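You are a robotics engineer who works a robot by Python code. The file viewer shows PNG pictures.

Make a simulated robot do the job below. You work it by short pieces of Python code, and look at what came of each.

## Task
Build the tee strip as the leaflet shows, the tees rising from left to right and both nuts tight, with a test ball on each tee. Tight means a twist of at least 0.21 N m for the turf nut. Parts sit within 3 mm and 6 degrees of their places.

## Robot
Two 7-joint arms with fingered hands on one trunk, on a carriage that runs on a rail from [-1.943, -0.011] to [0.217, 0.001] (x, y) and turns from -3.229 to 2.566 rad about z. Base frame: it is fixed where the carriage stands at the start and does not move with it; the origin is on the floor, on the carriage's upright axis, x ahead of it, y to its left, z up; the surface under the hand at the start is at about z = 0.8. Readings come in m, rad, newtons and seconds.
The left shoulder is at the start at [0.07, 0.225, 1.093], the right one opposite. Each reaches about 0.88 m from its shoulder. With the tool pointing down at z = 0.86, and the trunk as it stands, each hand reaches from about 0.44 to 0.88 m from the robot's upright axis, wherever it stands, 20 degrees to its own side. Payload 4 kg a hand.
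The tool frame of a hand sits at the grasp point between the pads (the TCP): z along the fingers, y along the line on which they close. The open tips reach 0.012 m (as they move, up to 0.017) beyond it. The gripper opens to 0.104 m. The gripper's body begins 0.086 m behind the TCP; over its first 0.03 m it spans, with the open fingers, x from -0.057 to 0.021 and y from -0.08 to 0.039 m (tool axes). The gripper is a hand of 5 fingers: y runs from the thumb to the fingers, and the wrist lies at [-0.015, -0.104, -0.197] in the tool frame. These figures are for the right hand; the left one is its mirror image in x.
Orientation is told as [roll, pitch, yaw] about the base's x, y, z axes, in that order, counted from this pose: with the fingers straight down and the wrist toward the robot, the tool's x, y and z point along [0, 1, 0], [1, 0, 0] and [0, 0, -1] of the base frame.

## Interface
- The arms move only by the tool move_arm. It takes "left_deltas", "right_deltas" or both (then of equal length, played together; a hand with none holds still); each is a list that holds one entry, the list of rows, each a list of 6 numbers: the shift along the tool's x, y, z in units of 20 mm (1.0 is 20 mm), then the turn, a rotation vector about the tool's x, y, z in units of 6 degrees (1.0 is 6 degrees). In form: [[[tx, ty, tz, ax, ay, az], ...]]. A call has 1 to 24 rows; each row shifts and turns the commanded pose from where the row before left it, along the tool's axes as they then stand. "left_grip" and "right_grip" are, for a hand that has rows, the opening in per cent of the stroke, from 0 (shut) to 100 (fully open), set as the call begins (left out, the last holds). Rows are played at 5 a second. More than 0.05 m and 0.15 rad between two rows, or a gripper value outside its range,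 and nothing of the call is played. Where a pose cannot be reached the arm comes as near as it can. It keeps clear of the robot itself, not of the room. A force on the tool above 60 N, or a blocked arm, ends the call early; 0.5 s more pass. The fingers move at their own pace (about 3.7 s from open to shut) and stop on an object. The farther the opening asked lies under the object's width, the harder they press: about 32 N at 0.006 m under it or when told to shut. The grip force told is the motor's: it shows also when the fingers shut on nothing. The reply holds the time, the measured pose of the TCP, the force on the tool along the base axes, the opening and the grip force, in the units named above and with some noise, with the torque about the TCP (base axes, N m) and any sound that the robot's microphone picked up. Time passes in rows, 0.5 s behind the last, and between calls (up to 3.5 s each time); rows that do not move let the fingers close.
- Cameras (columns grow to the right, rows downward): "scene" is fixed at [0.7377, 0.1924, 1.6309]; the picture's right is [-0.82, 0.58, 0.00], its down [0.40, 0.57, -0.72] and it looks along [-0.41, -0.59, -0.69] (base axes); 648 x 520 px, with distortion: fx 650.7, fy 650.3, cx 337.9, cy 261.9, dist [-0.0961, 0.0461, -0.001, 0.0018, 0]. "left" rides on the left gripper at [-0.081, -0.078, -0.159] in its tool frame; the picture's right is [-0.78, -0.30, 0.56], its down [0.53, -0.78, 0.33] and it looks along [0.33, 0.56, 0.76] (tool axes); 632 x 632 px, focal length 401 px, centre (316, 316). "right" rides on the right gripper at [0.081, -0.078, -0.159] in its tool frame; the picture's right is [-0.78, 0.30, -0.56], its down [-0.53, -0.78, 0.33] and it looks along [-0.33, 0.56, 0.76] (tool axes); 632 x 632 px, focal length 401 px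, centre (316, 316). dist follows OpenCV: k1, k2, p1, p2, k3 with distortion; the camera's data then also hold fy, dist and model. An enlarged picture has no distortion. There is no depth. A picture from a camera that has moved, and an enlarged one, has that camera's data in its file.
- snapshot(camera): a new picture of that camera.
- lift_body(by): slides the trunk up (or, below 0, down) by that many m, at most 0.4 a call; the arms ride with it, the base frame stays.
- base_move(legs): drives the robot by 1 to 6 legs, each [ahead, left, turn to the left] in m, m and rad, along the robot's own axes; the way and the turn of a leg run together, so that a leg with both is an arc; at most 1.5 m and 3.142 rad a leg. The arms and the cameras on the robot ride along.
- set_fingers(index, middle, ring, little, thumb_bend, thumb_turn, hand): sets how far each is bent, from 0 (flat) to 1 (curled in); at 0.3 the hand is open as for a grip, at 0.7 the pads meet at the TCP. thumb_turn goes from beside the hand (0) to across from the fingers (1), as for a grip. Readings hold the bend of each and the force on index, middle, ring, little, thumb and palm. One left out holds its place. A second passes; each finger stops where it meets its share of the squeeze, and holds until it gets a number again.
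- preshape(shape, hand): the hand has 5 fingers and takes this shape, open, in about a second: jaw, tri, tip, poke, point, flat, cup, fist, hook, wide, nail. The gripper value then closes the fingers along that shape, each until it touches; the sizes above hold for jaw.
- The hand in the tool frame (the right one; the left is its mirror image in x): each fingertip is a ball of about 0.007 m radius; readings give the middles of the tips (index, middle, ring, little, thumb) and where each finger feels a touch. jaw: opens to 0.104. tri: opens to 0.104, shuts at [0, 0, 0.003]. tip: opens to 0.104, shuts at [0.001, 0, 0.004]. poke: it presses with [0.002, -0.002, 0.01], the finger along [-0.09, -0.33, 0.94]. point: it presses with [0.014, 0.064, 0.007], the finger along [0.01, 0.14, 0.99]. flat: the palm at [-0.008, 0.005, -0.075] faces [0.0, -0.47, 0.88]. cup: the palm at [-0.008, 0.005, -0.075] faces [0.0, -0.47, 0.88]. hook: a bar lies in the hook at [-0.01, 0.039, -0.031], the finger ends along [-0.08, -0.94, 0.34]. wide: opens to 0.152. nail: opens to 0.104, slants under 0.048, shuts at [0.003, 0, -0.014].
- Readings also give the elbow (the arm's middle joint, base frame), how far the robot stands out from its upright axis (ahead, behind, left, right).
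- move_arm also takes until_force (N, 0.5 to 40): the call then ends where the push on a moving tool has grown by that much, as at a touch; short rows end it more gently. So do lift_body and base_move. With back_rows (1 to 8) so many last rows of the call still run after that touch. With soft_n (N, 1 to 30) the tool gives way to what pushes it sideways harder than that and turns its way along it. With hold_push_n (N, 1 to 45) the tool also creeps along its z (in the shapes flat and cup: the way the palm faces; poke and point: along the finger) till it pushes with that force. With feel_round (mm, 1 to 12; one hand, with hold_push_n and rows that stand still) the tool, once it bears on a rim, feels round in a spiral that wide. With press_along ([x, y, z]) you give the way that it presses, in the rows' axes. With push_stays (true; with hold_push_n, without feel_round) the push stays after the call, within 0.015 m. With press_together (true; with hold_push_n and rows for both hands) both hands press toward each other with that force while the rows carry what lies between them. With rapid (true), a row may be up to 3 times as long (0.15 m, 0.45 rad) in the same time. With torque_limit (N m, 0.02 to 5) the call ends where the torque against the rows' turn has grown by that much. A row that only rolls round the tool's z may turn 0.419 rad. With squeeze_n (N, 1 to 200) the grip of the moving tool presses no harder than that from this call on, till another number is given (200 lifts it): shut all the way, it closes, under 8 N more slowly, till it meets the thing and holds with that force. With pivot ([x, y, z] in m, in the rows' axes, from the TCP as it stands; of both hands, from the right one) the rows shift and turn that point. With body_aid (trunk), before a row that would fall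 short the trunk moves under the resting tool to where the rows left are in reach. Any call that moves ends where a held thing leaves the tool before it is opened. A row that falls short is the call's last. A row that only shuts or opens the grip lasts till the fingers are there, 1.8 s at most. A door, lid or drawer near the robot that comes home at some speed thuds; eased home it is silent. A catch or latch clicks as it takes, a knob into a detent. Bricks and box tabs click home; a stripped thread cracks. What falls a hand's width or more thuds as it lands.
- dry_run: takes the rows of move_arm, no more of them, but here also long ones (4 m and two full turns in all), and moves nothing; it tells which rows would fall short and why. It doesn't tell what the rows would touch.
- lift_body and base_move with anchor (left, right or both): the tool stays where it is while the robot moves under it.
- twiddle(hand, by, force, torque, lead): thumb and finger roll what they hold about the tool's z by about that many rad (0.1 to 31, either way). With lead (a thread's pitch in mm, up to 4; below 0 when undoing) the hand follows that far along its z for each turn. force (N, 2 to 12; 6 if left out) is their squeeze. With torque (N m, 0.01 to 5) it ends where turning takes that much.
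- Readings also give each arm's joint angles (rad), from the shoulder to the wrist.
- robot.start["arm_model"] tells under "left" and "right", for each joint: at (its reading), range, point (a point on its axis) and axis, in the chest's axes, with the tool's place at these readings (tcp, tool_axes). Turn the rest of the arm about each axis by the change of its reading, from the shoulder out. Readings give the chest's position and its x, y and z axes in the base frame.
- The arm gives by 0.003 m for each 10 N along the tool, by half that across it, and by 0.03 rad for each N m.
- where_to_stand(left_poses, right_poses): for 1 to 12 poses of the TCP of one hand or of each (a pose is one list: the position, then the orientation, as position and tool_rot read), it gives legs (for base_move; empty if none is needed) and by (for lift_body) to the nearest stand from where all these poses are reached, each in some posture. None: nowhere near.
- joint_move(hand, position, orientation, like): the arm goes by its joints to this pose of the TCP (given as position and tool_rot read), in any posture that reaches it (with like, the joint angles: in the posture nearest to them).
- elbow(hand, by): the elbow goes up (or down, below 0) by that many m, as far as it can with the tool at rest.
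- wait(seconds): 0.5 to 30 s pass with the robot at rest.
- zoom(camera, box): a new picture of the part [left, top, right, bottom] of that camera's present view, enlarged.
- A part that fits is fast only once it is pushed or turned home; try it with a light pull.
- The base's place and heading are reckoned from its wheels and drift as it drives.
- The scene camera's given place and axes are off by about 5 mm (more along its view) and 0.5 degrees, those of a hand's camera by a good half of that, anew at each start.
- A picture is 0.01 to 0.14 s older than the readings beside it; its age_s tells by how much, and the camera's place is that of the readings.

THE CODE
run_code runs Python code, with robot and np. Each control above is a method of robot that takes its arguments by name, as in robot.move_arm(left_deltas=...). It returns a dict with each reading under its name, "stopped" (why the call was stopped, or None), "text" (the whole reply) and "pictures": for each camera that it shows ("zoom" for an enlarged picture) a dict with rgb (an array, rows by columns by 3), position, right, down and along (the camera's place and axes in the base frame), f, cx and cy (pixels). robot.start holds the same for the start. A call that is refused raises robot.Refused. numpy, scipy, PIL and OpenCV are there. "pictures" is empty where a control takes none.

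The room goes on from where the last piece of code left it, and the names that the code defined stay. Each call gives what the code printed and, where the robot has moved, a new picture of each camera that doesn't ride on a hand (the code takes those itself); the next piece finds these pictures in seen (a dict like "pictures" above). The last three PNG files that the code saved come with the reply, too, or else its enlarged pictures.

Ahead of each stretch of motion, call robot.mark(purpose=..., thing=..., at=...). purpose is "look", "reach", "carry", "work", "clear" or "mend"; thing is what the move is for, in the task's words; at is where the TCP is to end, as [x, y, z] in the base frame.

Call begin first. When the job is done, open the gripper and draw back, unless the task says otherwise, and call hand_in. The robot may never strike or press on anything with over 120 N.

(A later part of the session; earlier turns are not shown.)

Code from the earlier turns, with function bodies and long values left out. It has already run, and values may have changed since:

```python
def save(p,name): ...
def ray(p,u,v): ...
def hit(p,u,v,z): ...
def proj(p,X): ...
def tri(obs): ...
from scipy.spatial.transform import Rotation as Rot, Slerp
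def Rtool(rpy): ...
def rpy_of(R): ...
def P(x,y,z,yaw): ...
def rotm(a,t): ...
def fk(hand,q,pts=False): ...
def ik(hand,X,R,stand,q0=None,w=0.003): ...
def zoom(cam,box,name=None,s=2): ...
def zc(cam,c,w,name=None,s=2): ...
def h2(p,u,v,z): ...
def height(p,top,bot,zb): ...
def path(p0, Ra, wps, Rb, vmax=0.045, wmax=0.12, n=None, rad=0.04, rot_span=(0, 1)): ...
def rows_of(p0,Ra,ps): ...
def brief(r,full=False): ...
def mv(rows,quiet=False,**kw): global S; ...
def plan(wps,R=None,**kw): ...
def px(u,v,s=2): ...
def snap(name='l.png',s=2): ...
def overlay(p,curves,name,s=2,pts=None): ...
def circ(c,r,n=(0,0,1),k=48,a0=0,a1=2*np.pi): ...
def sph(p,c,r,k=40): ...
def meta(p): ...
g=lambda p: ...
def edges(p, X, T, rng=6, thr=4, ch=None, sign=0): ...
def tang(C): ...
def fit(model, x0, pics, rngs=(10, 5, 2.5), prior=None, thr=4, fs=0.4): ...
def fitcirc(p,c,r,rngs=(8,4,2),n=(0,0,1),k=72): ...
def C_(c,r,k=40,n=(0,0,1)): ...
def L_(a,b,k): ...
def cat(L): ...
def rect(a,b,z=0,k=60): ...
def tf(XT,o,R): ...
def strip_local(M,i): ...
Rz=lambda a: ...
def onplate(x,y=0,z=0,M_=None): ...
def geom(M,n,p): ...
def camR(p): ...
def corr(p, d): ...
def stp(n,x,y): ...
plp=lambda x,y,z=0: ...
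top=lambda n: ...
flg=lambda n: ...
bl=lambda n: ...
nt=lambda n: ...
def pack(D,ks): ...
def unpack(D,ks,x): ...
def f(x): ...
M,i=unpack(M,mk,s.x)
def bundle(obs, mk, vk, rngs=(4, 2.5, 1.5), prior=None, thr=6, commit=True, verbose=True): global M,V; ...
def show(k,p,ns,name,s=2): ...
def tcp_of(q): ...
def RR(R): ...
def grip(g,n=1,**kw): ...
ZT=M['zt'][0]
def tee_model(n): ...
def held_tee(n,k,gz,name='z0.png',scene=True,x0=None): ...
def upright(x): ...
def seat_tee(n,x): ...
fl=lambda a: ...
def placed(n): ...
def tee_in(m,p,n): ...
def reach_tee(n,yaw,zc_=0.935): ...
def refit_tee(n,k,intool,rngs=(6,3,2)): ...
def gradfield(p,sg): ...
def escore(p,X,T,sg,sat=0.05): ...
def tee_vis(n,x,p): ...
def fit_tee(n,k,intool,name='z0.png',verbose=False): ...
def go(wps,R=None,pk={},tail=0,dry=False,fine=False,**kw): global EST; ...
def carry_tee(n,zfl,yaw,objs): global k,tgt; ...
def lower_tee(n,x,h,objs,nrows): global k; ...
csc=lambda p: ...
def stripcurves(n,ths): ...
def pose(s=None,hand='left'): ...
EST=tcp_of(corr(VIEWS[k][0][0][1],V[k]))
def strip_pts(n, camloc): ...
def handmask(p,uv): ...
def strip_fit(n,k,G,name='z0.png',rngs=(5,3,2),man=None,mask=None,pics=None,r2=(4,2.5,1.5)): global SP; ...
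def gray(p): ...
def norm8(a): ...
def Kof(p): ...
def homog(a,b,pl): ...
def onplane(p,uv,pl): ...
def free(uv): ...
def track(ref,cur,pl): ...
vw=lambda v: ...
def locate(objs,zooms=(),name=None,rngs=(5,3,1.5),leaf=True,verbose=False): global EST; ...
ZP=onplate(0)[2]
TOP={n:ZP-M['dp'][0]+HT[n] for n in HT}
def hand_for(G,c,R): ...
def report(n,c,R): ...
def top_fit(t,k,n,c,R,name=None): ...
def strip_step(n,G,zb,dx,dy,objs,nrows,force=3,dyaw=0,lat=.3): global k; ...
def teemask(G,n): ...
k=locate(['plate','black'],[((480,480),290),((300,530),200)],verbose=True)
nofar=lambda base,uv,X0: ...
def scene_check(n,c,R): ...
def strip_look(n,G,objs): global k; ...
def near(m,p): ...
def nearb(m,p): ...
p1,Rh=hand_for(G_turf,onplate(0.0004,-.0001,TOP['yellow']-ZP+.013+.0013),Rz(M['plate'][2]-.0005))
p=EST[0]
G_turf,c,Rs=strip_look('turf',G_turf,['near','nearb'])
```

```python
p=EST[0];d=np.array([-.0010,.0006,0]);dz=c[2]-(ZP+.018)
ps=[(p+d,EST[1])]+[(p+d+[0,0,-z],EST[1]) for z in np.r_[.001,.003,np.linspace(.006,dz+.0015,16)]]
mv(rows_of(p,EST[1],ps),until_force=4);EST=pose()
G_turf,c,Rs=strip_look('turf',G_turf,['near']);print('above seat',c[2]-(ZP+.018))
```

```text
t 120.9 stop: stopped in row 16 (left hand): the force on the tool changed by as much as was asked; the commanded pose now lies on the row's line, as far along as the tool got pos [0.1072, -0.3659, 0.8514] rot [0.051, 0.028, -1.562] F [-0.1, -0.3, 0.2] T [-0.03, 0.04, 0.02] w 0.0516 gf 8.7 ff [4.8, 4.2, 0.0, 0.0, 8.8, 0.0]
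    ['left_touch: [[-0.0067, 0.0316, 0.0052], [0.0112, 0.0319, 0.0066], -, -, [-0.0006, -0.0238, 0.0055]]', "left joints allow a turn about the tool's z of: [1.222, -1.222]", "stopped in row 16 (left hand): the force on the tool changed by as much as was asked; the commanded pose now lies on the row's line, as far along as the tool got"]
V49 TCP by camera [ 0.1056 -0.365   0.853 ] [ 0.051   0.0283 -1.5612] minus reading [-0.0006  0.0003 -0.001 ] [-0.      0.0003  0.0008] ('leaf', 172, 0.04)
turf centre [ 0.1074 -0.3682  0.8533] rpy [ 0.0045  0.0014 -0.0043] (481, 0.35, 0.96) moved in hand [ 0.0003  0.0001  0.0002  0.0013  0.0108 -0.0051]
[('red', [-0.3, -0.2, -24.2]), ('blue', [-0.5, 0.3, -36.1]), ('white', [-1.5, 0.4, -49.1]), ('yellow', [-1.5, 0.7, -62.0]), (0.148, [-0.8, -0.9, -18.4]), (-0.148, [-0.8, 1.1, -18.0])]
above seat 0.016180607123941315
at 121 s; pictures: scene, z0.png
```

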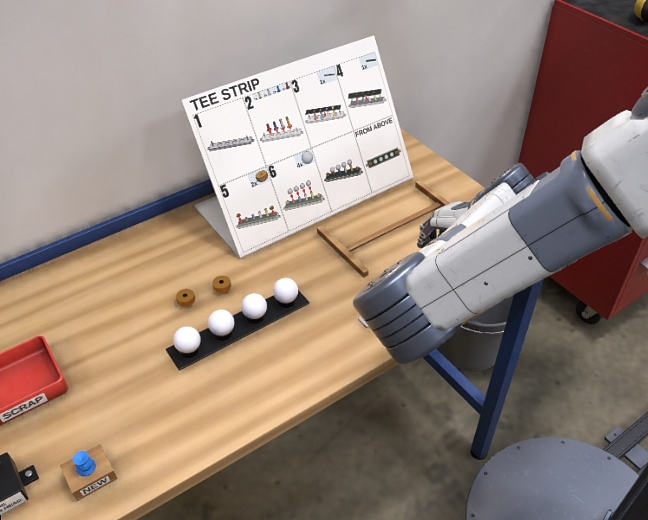

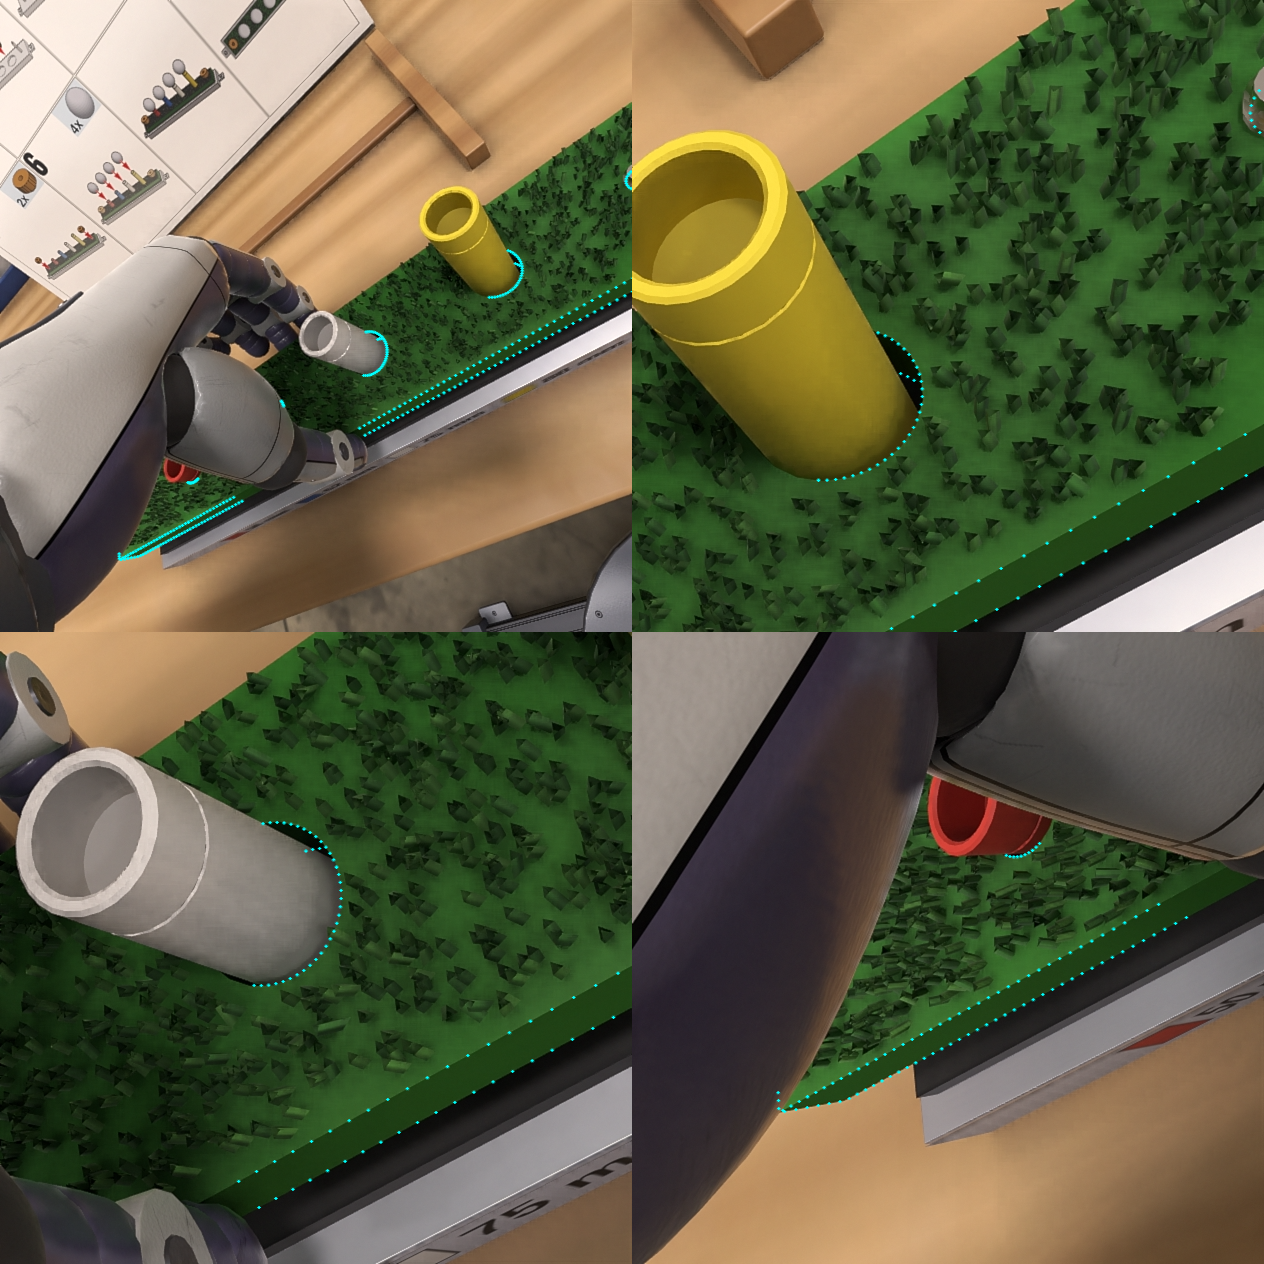

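```python
p=EST[0];d=np.array([.0011,-.0002,0]);dz=c[2]-(ZP+.018)
ps=[(p+d+[0,0,-z],EST[1]) for z in np.r_[.001,np.linspace(.004,dz-.002,4),dz,dz+.0015]]
mv(rows_of(p,EST[1],ps),until_force=5);EST=pose()
G_turf,c,Rs=strip_look('turf',G_turf,['near']);print('above seat',c[2]-(ZP+.018))
```

```text
t 122.1 stop: stopped in row 3 (left hand): the force on the tool changed by as much as was asked; the commanded pose now lies on the row's line, as far along as the tool got pos [0.1083, -0.3663, 0.8494] rot [0.051, 0.03, -1.562] F [0.1, -0.1, -0.8] T [0.01, 0.01, -0.02] w 0.0516 gf 8.4 ff [4.8, 4.0, 0.1, 0.0, 8.8, 0.1]
    ['left_touch: [[-0.0073, 0.0305, 0.0054], [0.0122, 0.0332, 0.0056], -, -, [-0.0009, -0.0245, 0.0059]]', "left joints allow a turn about the tool's z of: [1.222, -1.222]", "stopped in row 3 (left hand): the force on the tool changed by as much as was asked; the commanded pose now lies on the row's line, as far along as the tool got"]
V50 TCP by camera [ 0.1061 -0.3652  0.8525] [ 0.0508  0.0289 -1.5615] minus reading [-0.0012  0.0005  0.0005] [-0.0002 -0.0011  0.0005] ('leaf', 182, 0.03)
turf centre [ 0.1078 -0.3683  0.853 ] rpy [ 0.0019  0.0005 -0.0026] (480, 0.34, 0.96) moved in hand [-0.0001  0.0001  0.0002 -0.0032 -0.0011  0.0019]
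[('red', [0.1, -0.2, -24.4]), ('blue', [-0.1, 0.2, -36.4]), ('white', [-1.0, 0.2, -49.4]), ('yellow', [-1.0, 0.4, -62.4]), (0.148, [-0.4, -0.8, -18.6]), (-0.148, [-0.4, 0.7, -18.4])]
above seat 0.01588146895764453
at 122 s; pictures: scene, z0.png
```

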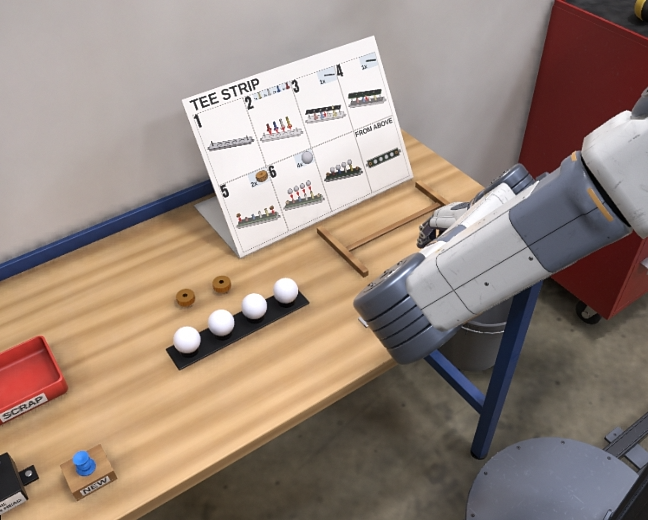

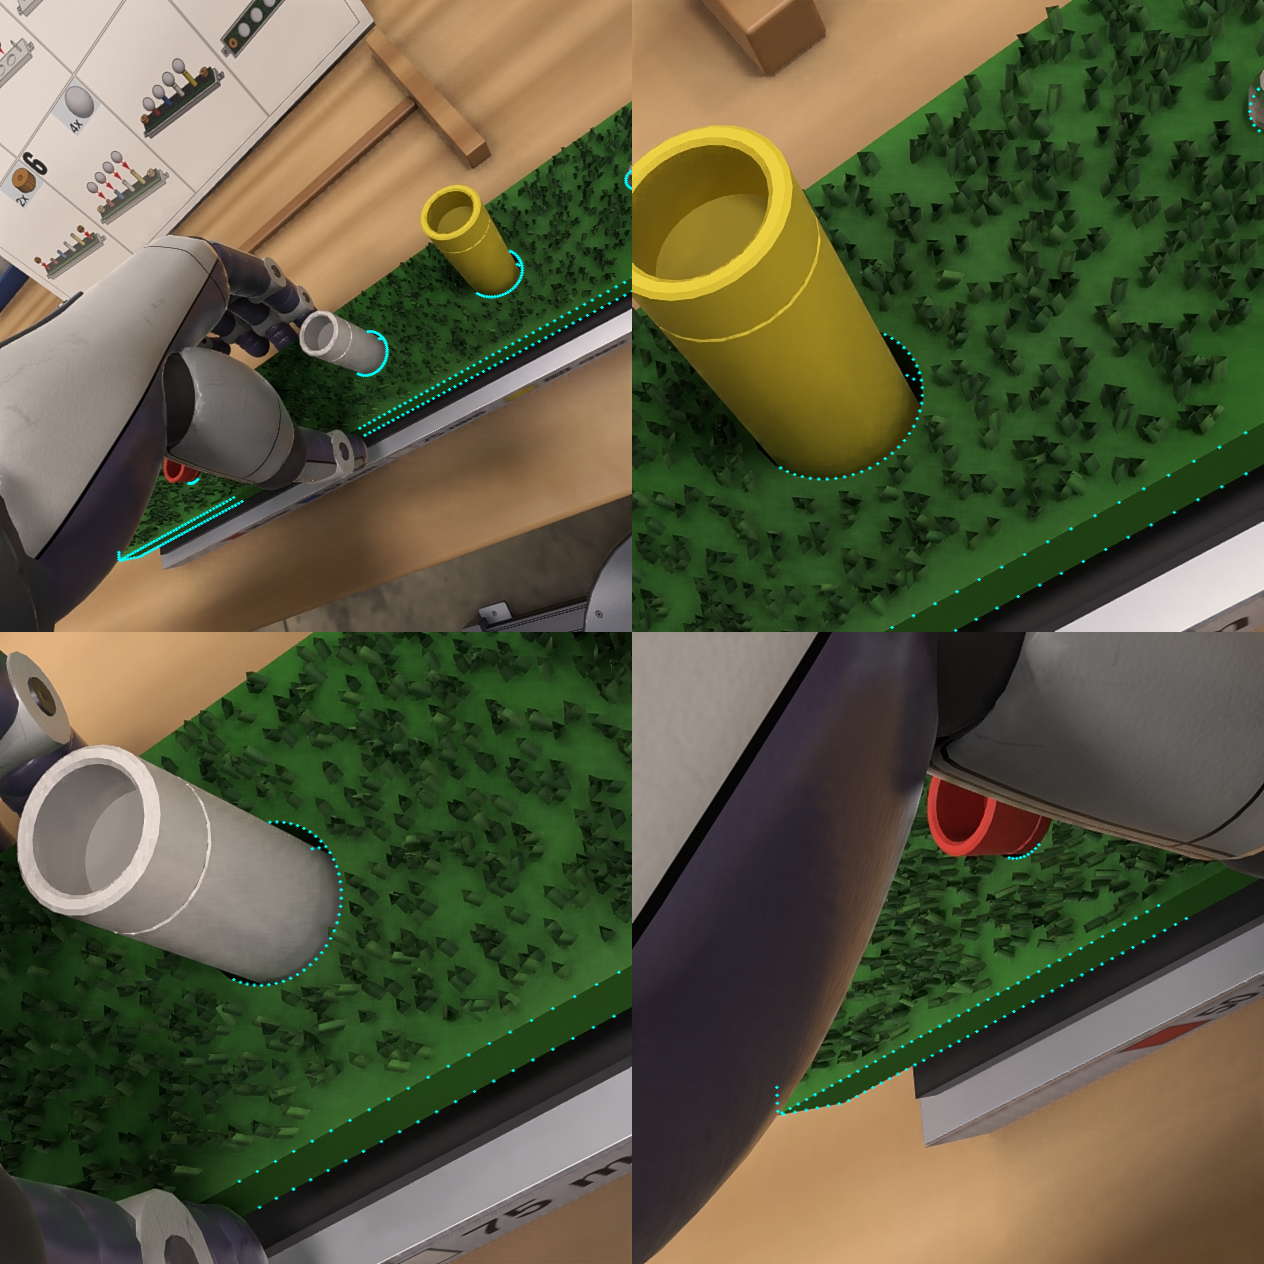

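```python
robot.mark(purpose="mend",thing="turf strip",at=fl(onplate(0,0,.0175)))
p=EST[0]
go([p+[.0004,0,.002]],Rot.from_rotvec([-.009,0,.003]).as_matrix()@EST[1],dict(n=1))
G_turf,c,Rs=strip_look('turf',G_turf,['near']);print('above seat',c[2]-(ZP+.018))
```

```text
t 122.7 stop: None pos [0.107, -0.366, 0.853] rot [0.045, 0.022, -1.563] F [0.6, 0.1, -1.3] T [0.01, -0.01, 0.02] w 0.0516 gf 8.6 ff [4.8, 3.9, 0.0, 0.0, 8.8, 0.0]
    ['left_touch: [[-0.0069, 0.0321, 0.0047], [0.0121, 0.0319, 0.0063], -, -, [-0.0011, -0.024, 0.0064]]', "left joints allow a turn about the tool's z of: [1.222, -1.222]"]
V51 TCP by camera [ 0.1066 -0.3653  0.8537] [ 0.0458  0.0222 -1.5613] minus reading [ 0.0006  0.0001 -0.0019] [0.0008 0.0002 0.0017] ('leaf', 181, 0.03)
turf centre [ 0.1083 -0.3683  0.8541] rpy [-0.0046 -0.0019 -0.0028] (486, 0.34, 0.97) moved in hand [-0.     -0.     -0.0001  0.0002 -0.0073 -0.0004]
[('red', [0.6, -0.3, -23.1]), ('blue', [0.4, 0.0, -35.2]), ('white', [-0.5, 0.1, -48.4]), ('yellow', [-0.5, 0.3, -61.5]), (0.148, [0.1, -0.9, -17.1]), (-0.148, [0.1, 0.6, -17.7])]
above seat 0.01697583465192798
at 123 s; pictures: scene, z0.png
```

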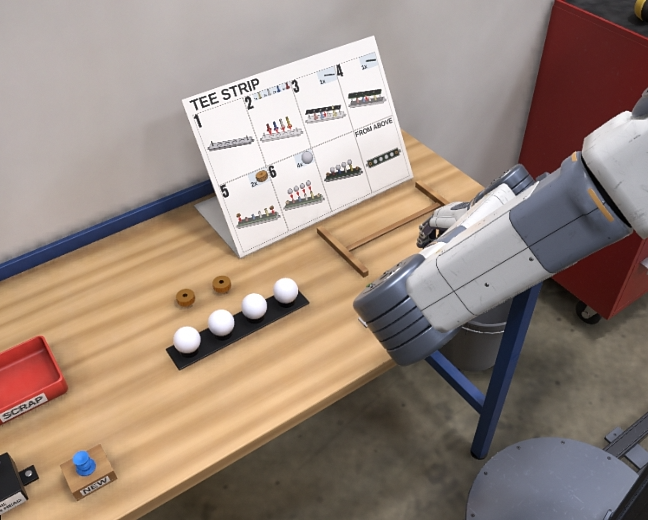

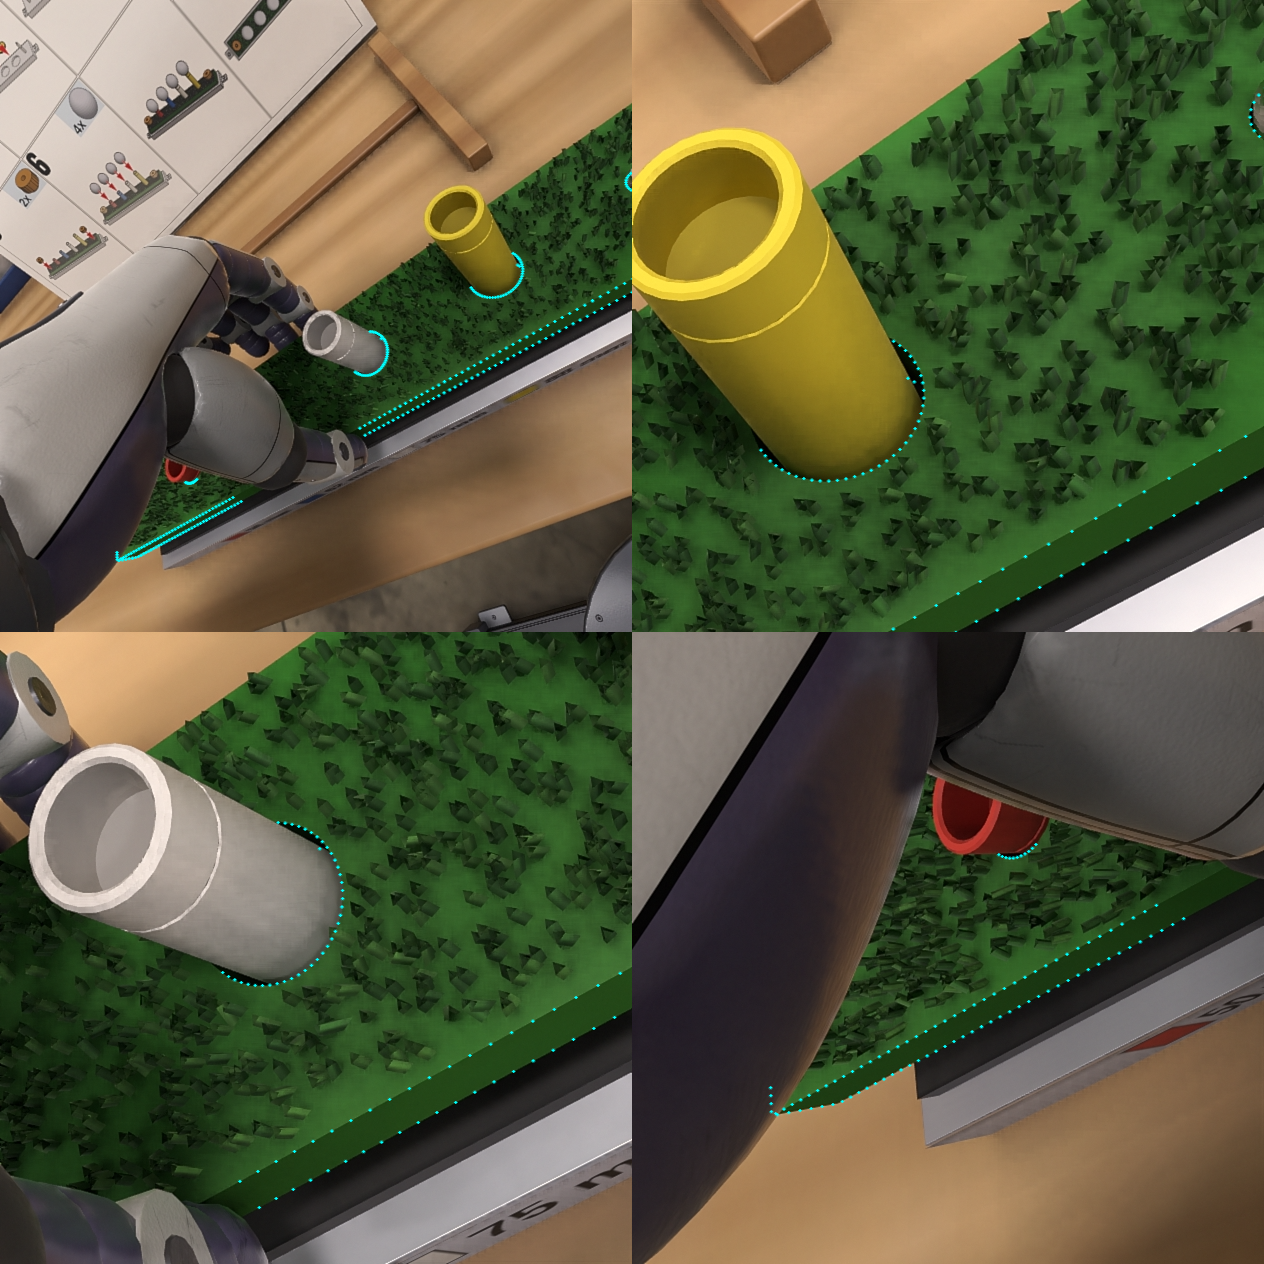

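```python
p=EST[0]
go([p+[0,.0001,0]],Rot.from_rotvec([0,0,.007]).as_matrix()@EST[1],dict(n=1))
G_turf,c,Rs=strip_look('turf',G_turf,['near']);print('above seat',c[2]-(ZP+.018))
offs=[np.linalg.norm((c+Rs@[x,0,-.013]-onplate(x))[:2]) for x in (.148,-.148)];print(offs)
if max(offs)<.0008:
    p=EST[0];dz=c[2]-(ZP+.018)
    robot.mark(purpose="carry",thing="turf strip",at=fl(p-[0,0,dz]))
    ps=[(p+[0,0,-z],EST[1]) for z in np.r_[.002,np.linspace(.005,dz-.002,4),dz,dz+.0015]]
    mv(rows_of(p,EST[1],ps),until_force=5);EST=pose()
    G_turf,c,Rs=strip_look('turf',G_turf,['near']);print('above seat',c[2]-(ZP+.018))
```

```text
t 123.1 stop: None pos [0.1072, -0.3661, 0.8526] rot [0.046, 0.023, -1.554] F [0.4, 0.4, -1.3] T [-0.04, 0.03, -0.01] w 0.0516 gf 8.8 ff [4.8, 4.0, 0.0, 0.1, 8.8, 0.0]
    ['left_touch: [[-0.0076, 0.0312, 0.0047], [0.0126, 0.0312, 0.0056], -, -, [0.0, -0.0246, 0.0065]]', "left joints allow a turn about the tool's z of: [1.222, -1.222]"]
V52 TCP by camera [ 0.1068 -0.3657  0.8541] [ 0.0461  0.022  -1.5582] minus reading [ 0.0006 -0.0002 -0.0011] [ 0.0001 -0.001  -0.0042] ('leaf', 173, 0.04)
turf centre [ 0.1085 -0.3688  0.8546] rpy [-0.0051  0.0002  0.0003] (479, 0.33, 0.97) moved in hand [ 0.     -0.     -0.     -0.0002  0.0024 -0.    ]
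[('red', [0.8, -0.5, -22.9]), ('blue', [0.6, -0.3, -34.9]), ('white', [-0.3, -0.5, -47.8]), ('yellow', [-0.3, -0.4, -60.8]), (0.148, [0.3, -0.9, -17.0]), (-0.148, [0.3, -0.4, -16.9])]
above seat 0.017431657910452203
[np.float64(0.00097990001940272), np.float64(0.00046287090268660265)]
at 123 s; pictures: scene, z0.png
```

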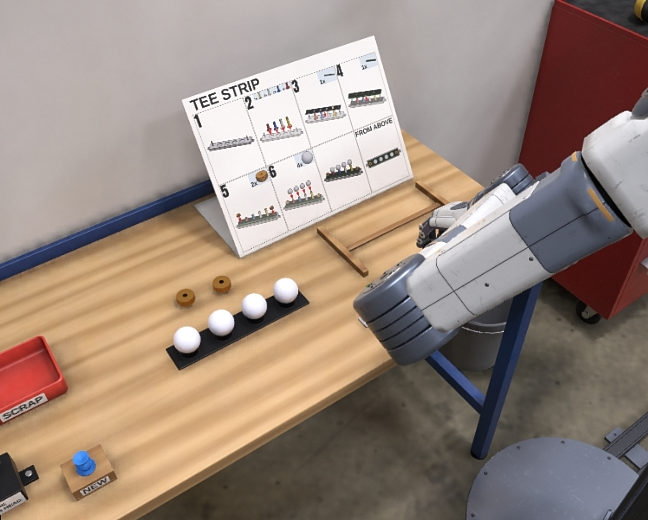

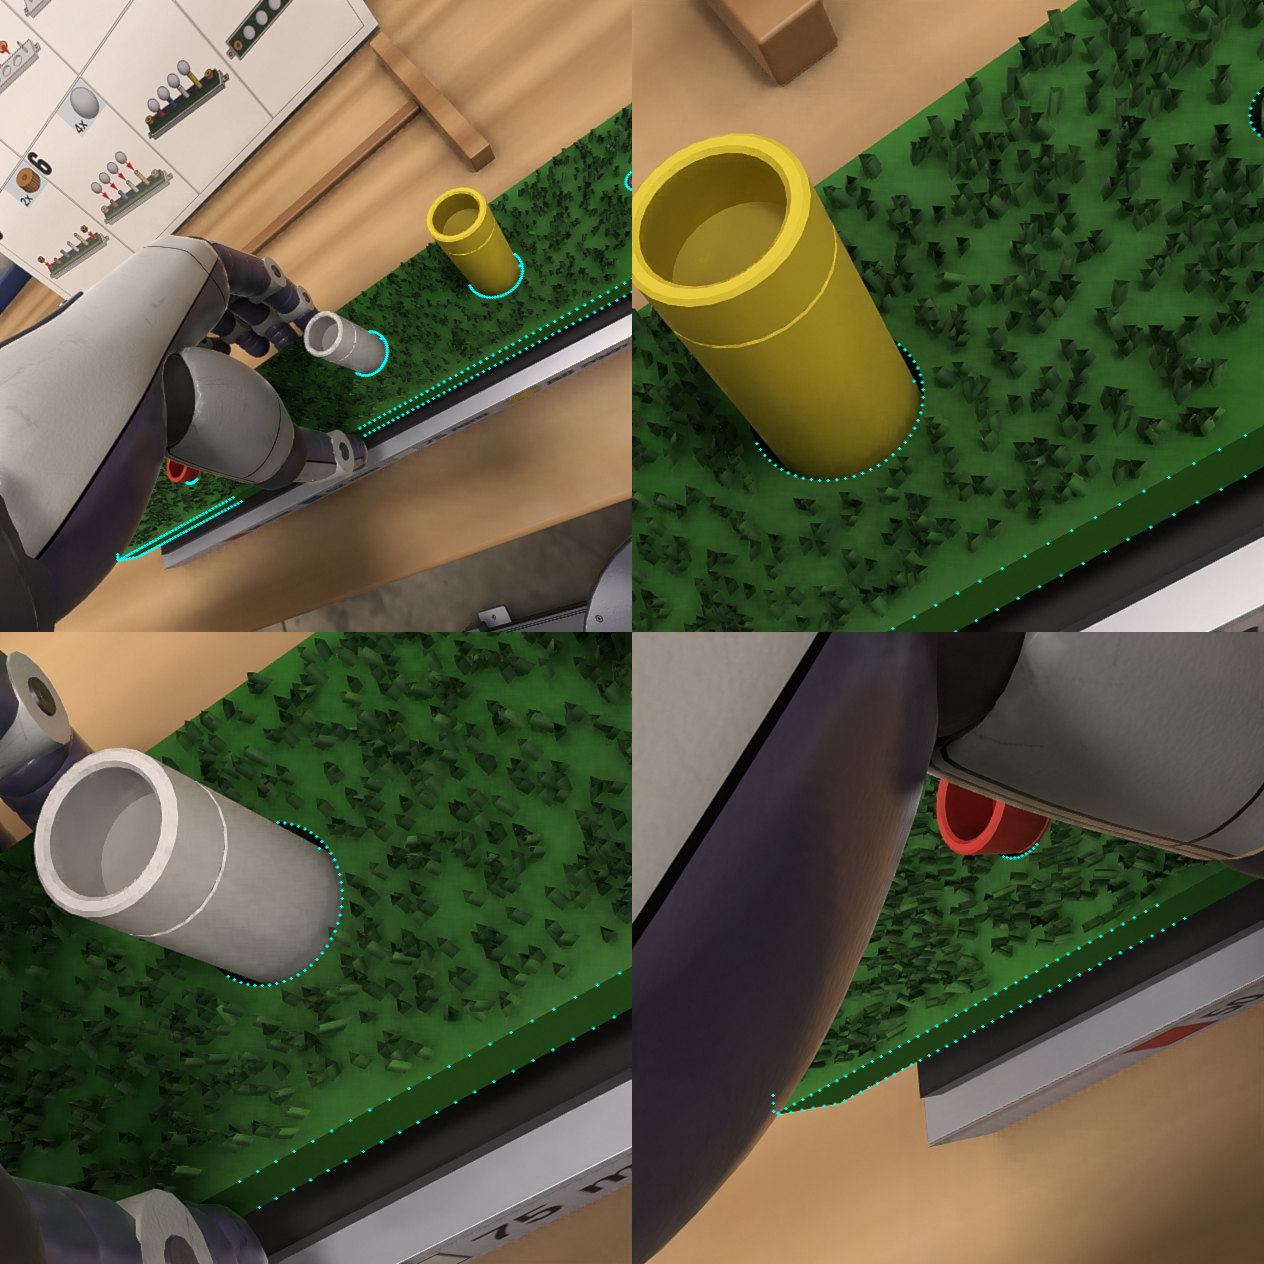

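```python
G_turf,c,Rs=strip_look('turf',G_turf,['near']);print('above seat',c[2]-(ZP+.018))
```

```text
V53 TCP by camera [ 0.1068 -0.3657  0.8542] [ 0.0461  0.022  -1.5582] minus reading [ 0.0006 -0.0002 -0.001 ] [ 0.0001 -0.001  -0.0042] ('leaf', 173, 0.04)
turf centre [ 0.1085 -0.3688  0.8546] rpy [-0.0051  0.0002  0.0003] (479, 0.33, 0.97) moved in hand [ 0.  0.  0. -0.  0. -0.]
[('red', [0.8, -0.5, -22.9]), ('blue', [0.6, -0.3, -34.9]), ('white', [-0.3, -0.5, -47.8]), ('yellow', [-0.3, -0.4, -60.8]), (0.148, [0.3, -0.9, -17.0]), (-0.148, [0.3, -0.4, -16.9])]
above seat 0.01743617822810173
at 123 s; pictures: z0.png
```

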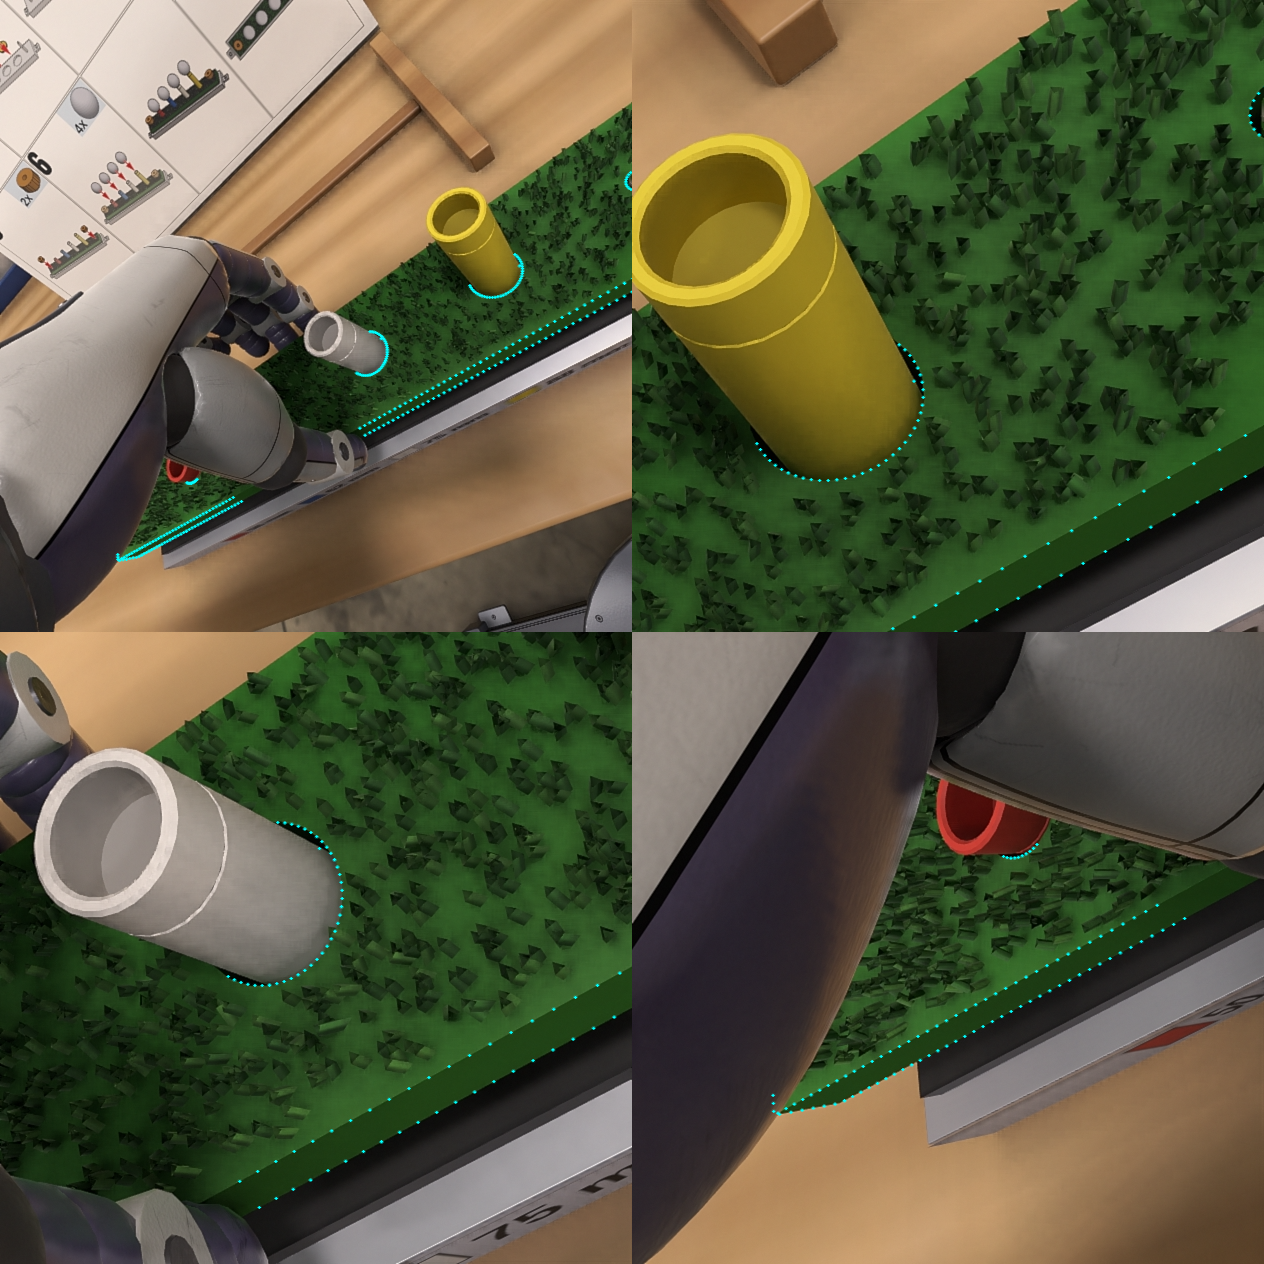

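```python
p=EST[0];dz=c[2]-(ZP+.018);d=np.array([0,.0005,0])
robot.mark(purpose="carry",thing="turf strip",at=fl(p-[0,0,dz]))
ps=[(p+d+[0,0,-z],EST[1]) for z in np.r_[.0005,.0025,np.linspace(.0055,dz-.002,4),dz,dz+.0015]]
mv(rows_of(p,EST[1],ps),until_force=5);EST=pose()
G_turf,c,Rs=strip_look('turf',G_turf,['near']);print('above seat',c[2]-(ZP+.018))
```

```text
t 125.0 stop: None pos [0.1059, -0.3647, 0.8362] rot [0.045, 0.023, -1.551] F [-0.8, -0.9, 0.8] T [0.02, 0.0, 0.0] w 0.0516 gf 9.2 ff [4.9, 4.3, 0.0, 0.0, 8.6, 0.1]
    ['left_touch: [[-0.0075, 0.0325, 0.0048], [0.0125, 0.0315, 0.006], -, -, [-0.0015, -0.0236, 0.0061]]', "left joints allow a turn about the tool's z of: [1.396, -1.396]"]
V54 TCP by camera [ 0.1064 -0.3648  0.8363] [ 0.0452  0.0216 -1.5531] minus reading [ 0.0015 -0.0007 -0.0025] [ 0.0002 -0.0014 -0.0021] ('leaf', 156, 0.04)
turf centre [ 0.1077 -0.3663  0.8386] rpy [ 0.1024  0.0525 -0.0115] (404, 0.32, 0.89) moved in hand [-0.0004  0.0016  0.0019  0.1081  0.0509 -0.0199]
[('red', [-0.7, 2.3, -43.6]), ('blue', [-0.8, 3.2, -52.3]), ('white', [-1.7, 3.8, -62.1]), ('yellow', [-1.6, 4.6, -71.8]), (0.148, [-1.3, 1.2, -40.6]), (-0.148, [-0.9, 5.3, -25.1])]
above seat 0.0014720283831112235
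at 125 s; pictures: scene, z0.png
```

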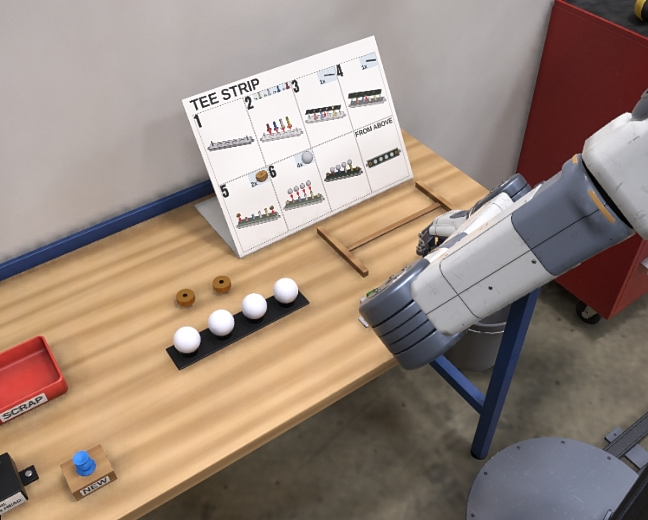

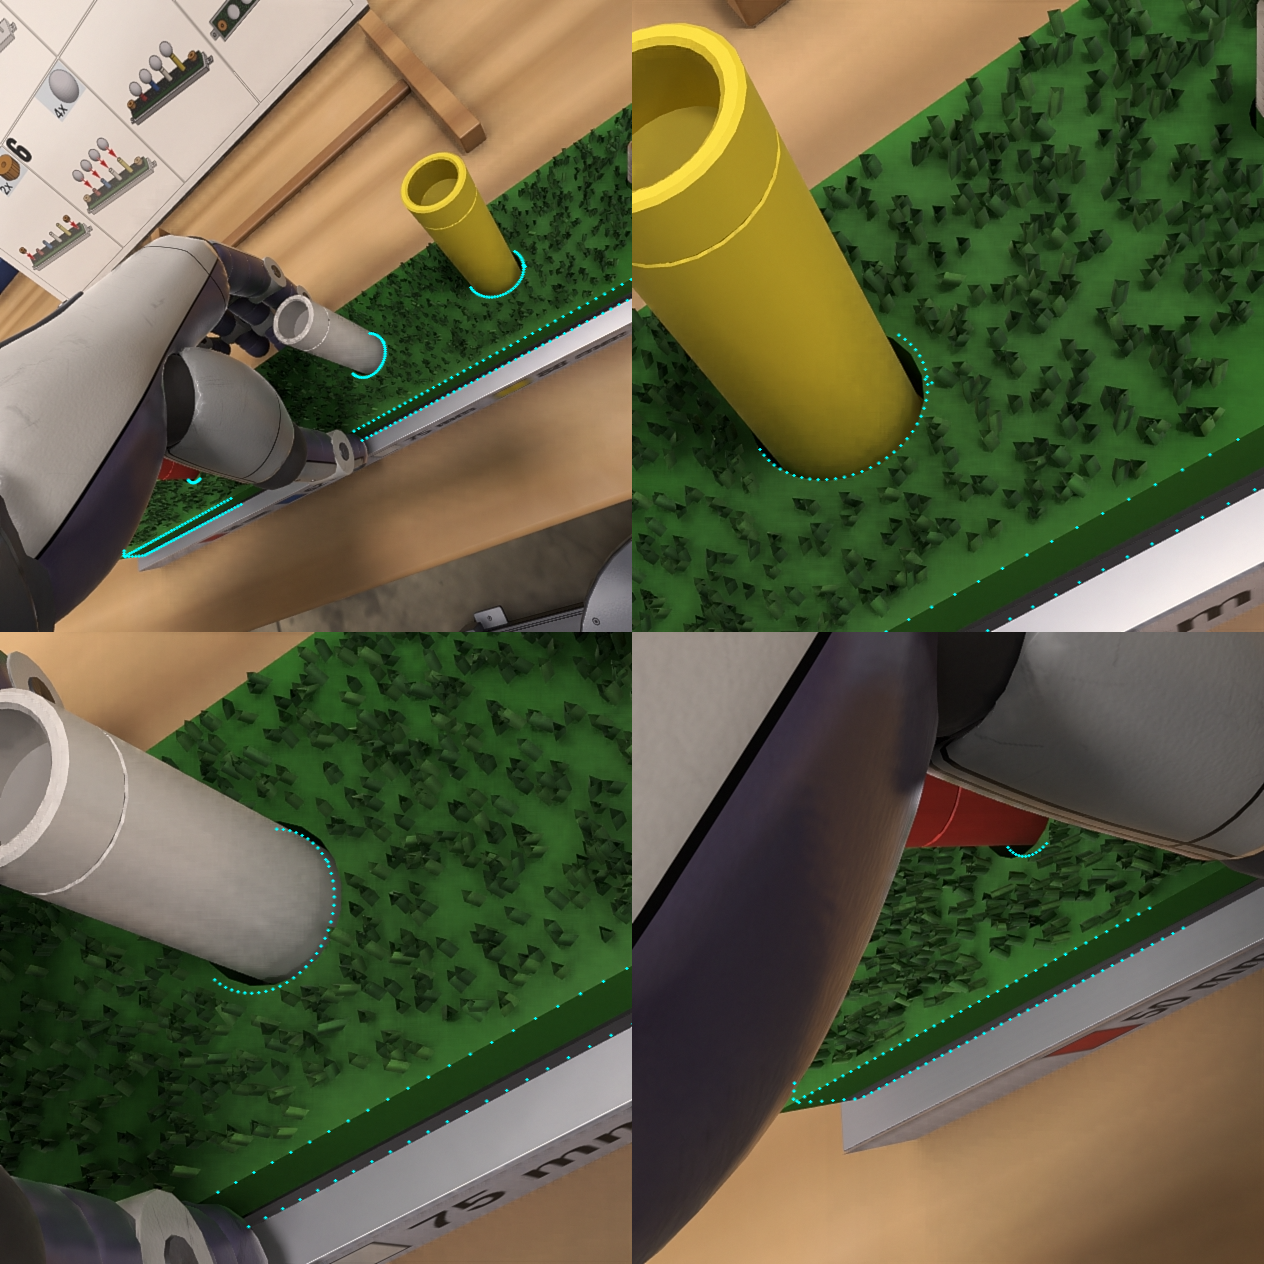

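```python
robot.mark(purpose="clear",thing="turf strip",at=fl(EST[0]))
grip(68)
M['turf']=M['plate'].copy();M['ht']=M['hp']+.018
gn=np.array([*M['nut2'],ZT+.0155])
robot.mark(purpose="reach",thing="first turf nut",at=fl(gn))
go([[*EST[0][:2],.925],[.36,-.52,.925],[*gn[:2],.875]],-1.25,dict(vmax=.04,rad=.025,rot_span=(.15,.9)))
S=robot.preshape(shape='tip',hand='left');brief(S,True)
ZA=zc('scene',(405,280),108,'z0.png');ZB=zc('scene',(482,240),108,'z1.png')
bundle([('sc',ZA,['turf']),('sc',ZB,['turf'])],['turf'],[],rngs=(4,2,1.5));print(M['turf']-M['plate'])
k=locate(['nut1','nut2','ball3','ball4'],[((400,450),290)],'l.png',leaf=False,verbose=True)
```

```text
t 126.5 stop: None pos [0.108, -0.3657, 0.8336] rot [0.045, 0.023, -1.553] F [0.6, 0.1, 0.4] T [-0.01, 0.02, 0.07] w 0.0706 gf 0.1 ff [0.0, 0.0, 0.0, 0.1, 0.0, 0.0]
    ['left_mean force: [-0.39, -1.85, 0.02]', 'right_mean force: [0.07, -0.05, -0.24]', "left joints allow a turn about the tool's z of: [1.396, -1.396]"]
t 130.6 stop: None pos [0.4572, -0.5763, 0.8725] rot [0.008, -0.001, -1.253] F [0.6, -0.2, 0.1] T [0.01, -0.03, 0.02] w 0.0705 gf 0.0 ff [0.0, 0.0, 0.1, 0.1, 0.1, 0.1]
    ["left joints allow a turn about the tool's z of: [0.349, -1.396]"]
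t 131.5 stop: None pos [0.4571, -0.5764, 0.8726] rot [0.005, -0.001, -1.252] F [0.3, 0.2, -0.2] T [0.01, 0.0, 0.02] w 0.1033 gf 0.1 ff [0.0, 0.0, 0.1, 0.0, 0.1, 0.0]
   q [0.946, 0.628, -1.344, 1.093, 0.698, -0.689, 0.81] elbow [0.4801, -0.1801, 1.1885] tips [[-0.0004, 0.0583, 0.0017], [0.0083, -0.0032, -0.0465], [0.0253, -0.0074, -0.0541], [0.0369, -0.0094, -0.0573], [-0.0008, -0.0593, 0.0022]] chest [-0.0015, -0.0012, 1.352]
sc/turf:33,0.07 sc/turf:22,0.69
{'turf': array([ 0.1076, -0.3678,  0.0035])} {}
[-0.0006  0.0004  0.0012]
V55/nut1:16,0.29 V55/nut2:63,0.23 V55/ball3:22,0.42 V55/ball4:18,0.28 V55/nut1:16,0.11 V55/nut2:61,0.20 V55/ball3:14,0.18 V55/ball4:6,0.66
{} {'V55': array([ 0.0009, -0.0003, -0.0003,  0.001 ,  0.0001,  0.0011])}
V55 TCP by camera [ 0.4572 -0.5772  0.8742] [ 0.0072 -0.0007 -1.2518] minus reading [ 0.0011 -0.0014 -0.001 ] [0.0022 0.0003 0.0002]
at 131 s; pictures: scene, z0.png, z1.png, l.png
```

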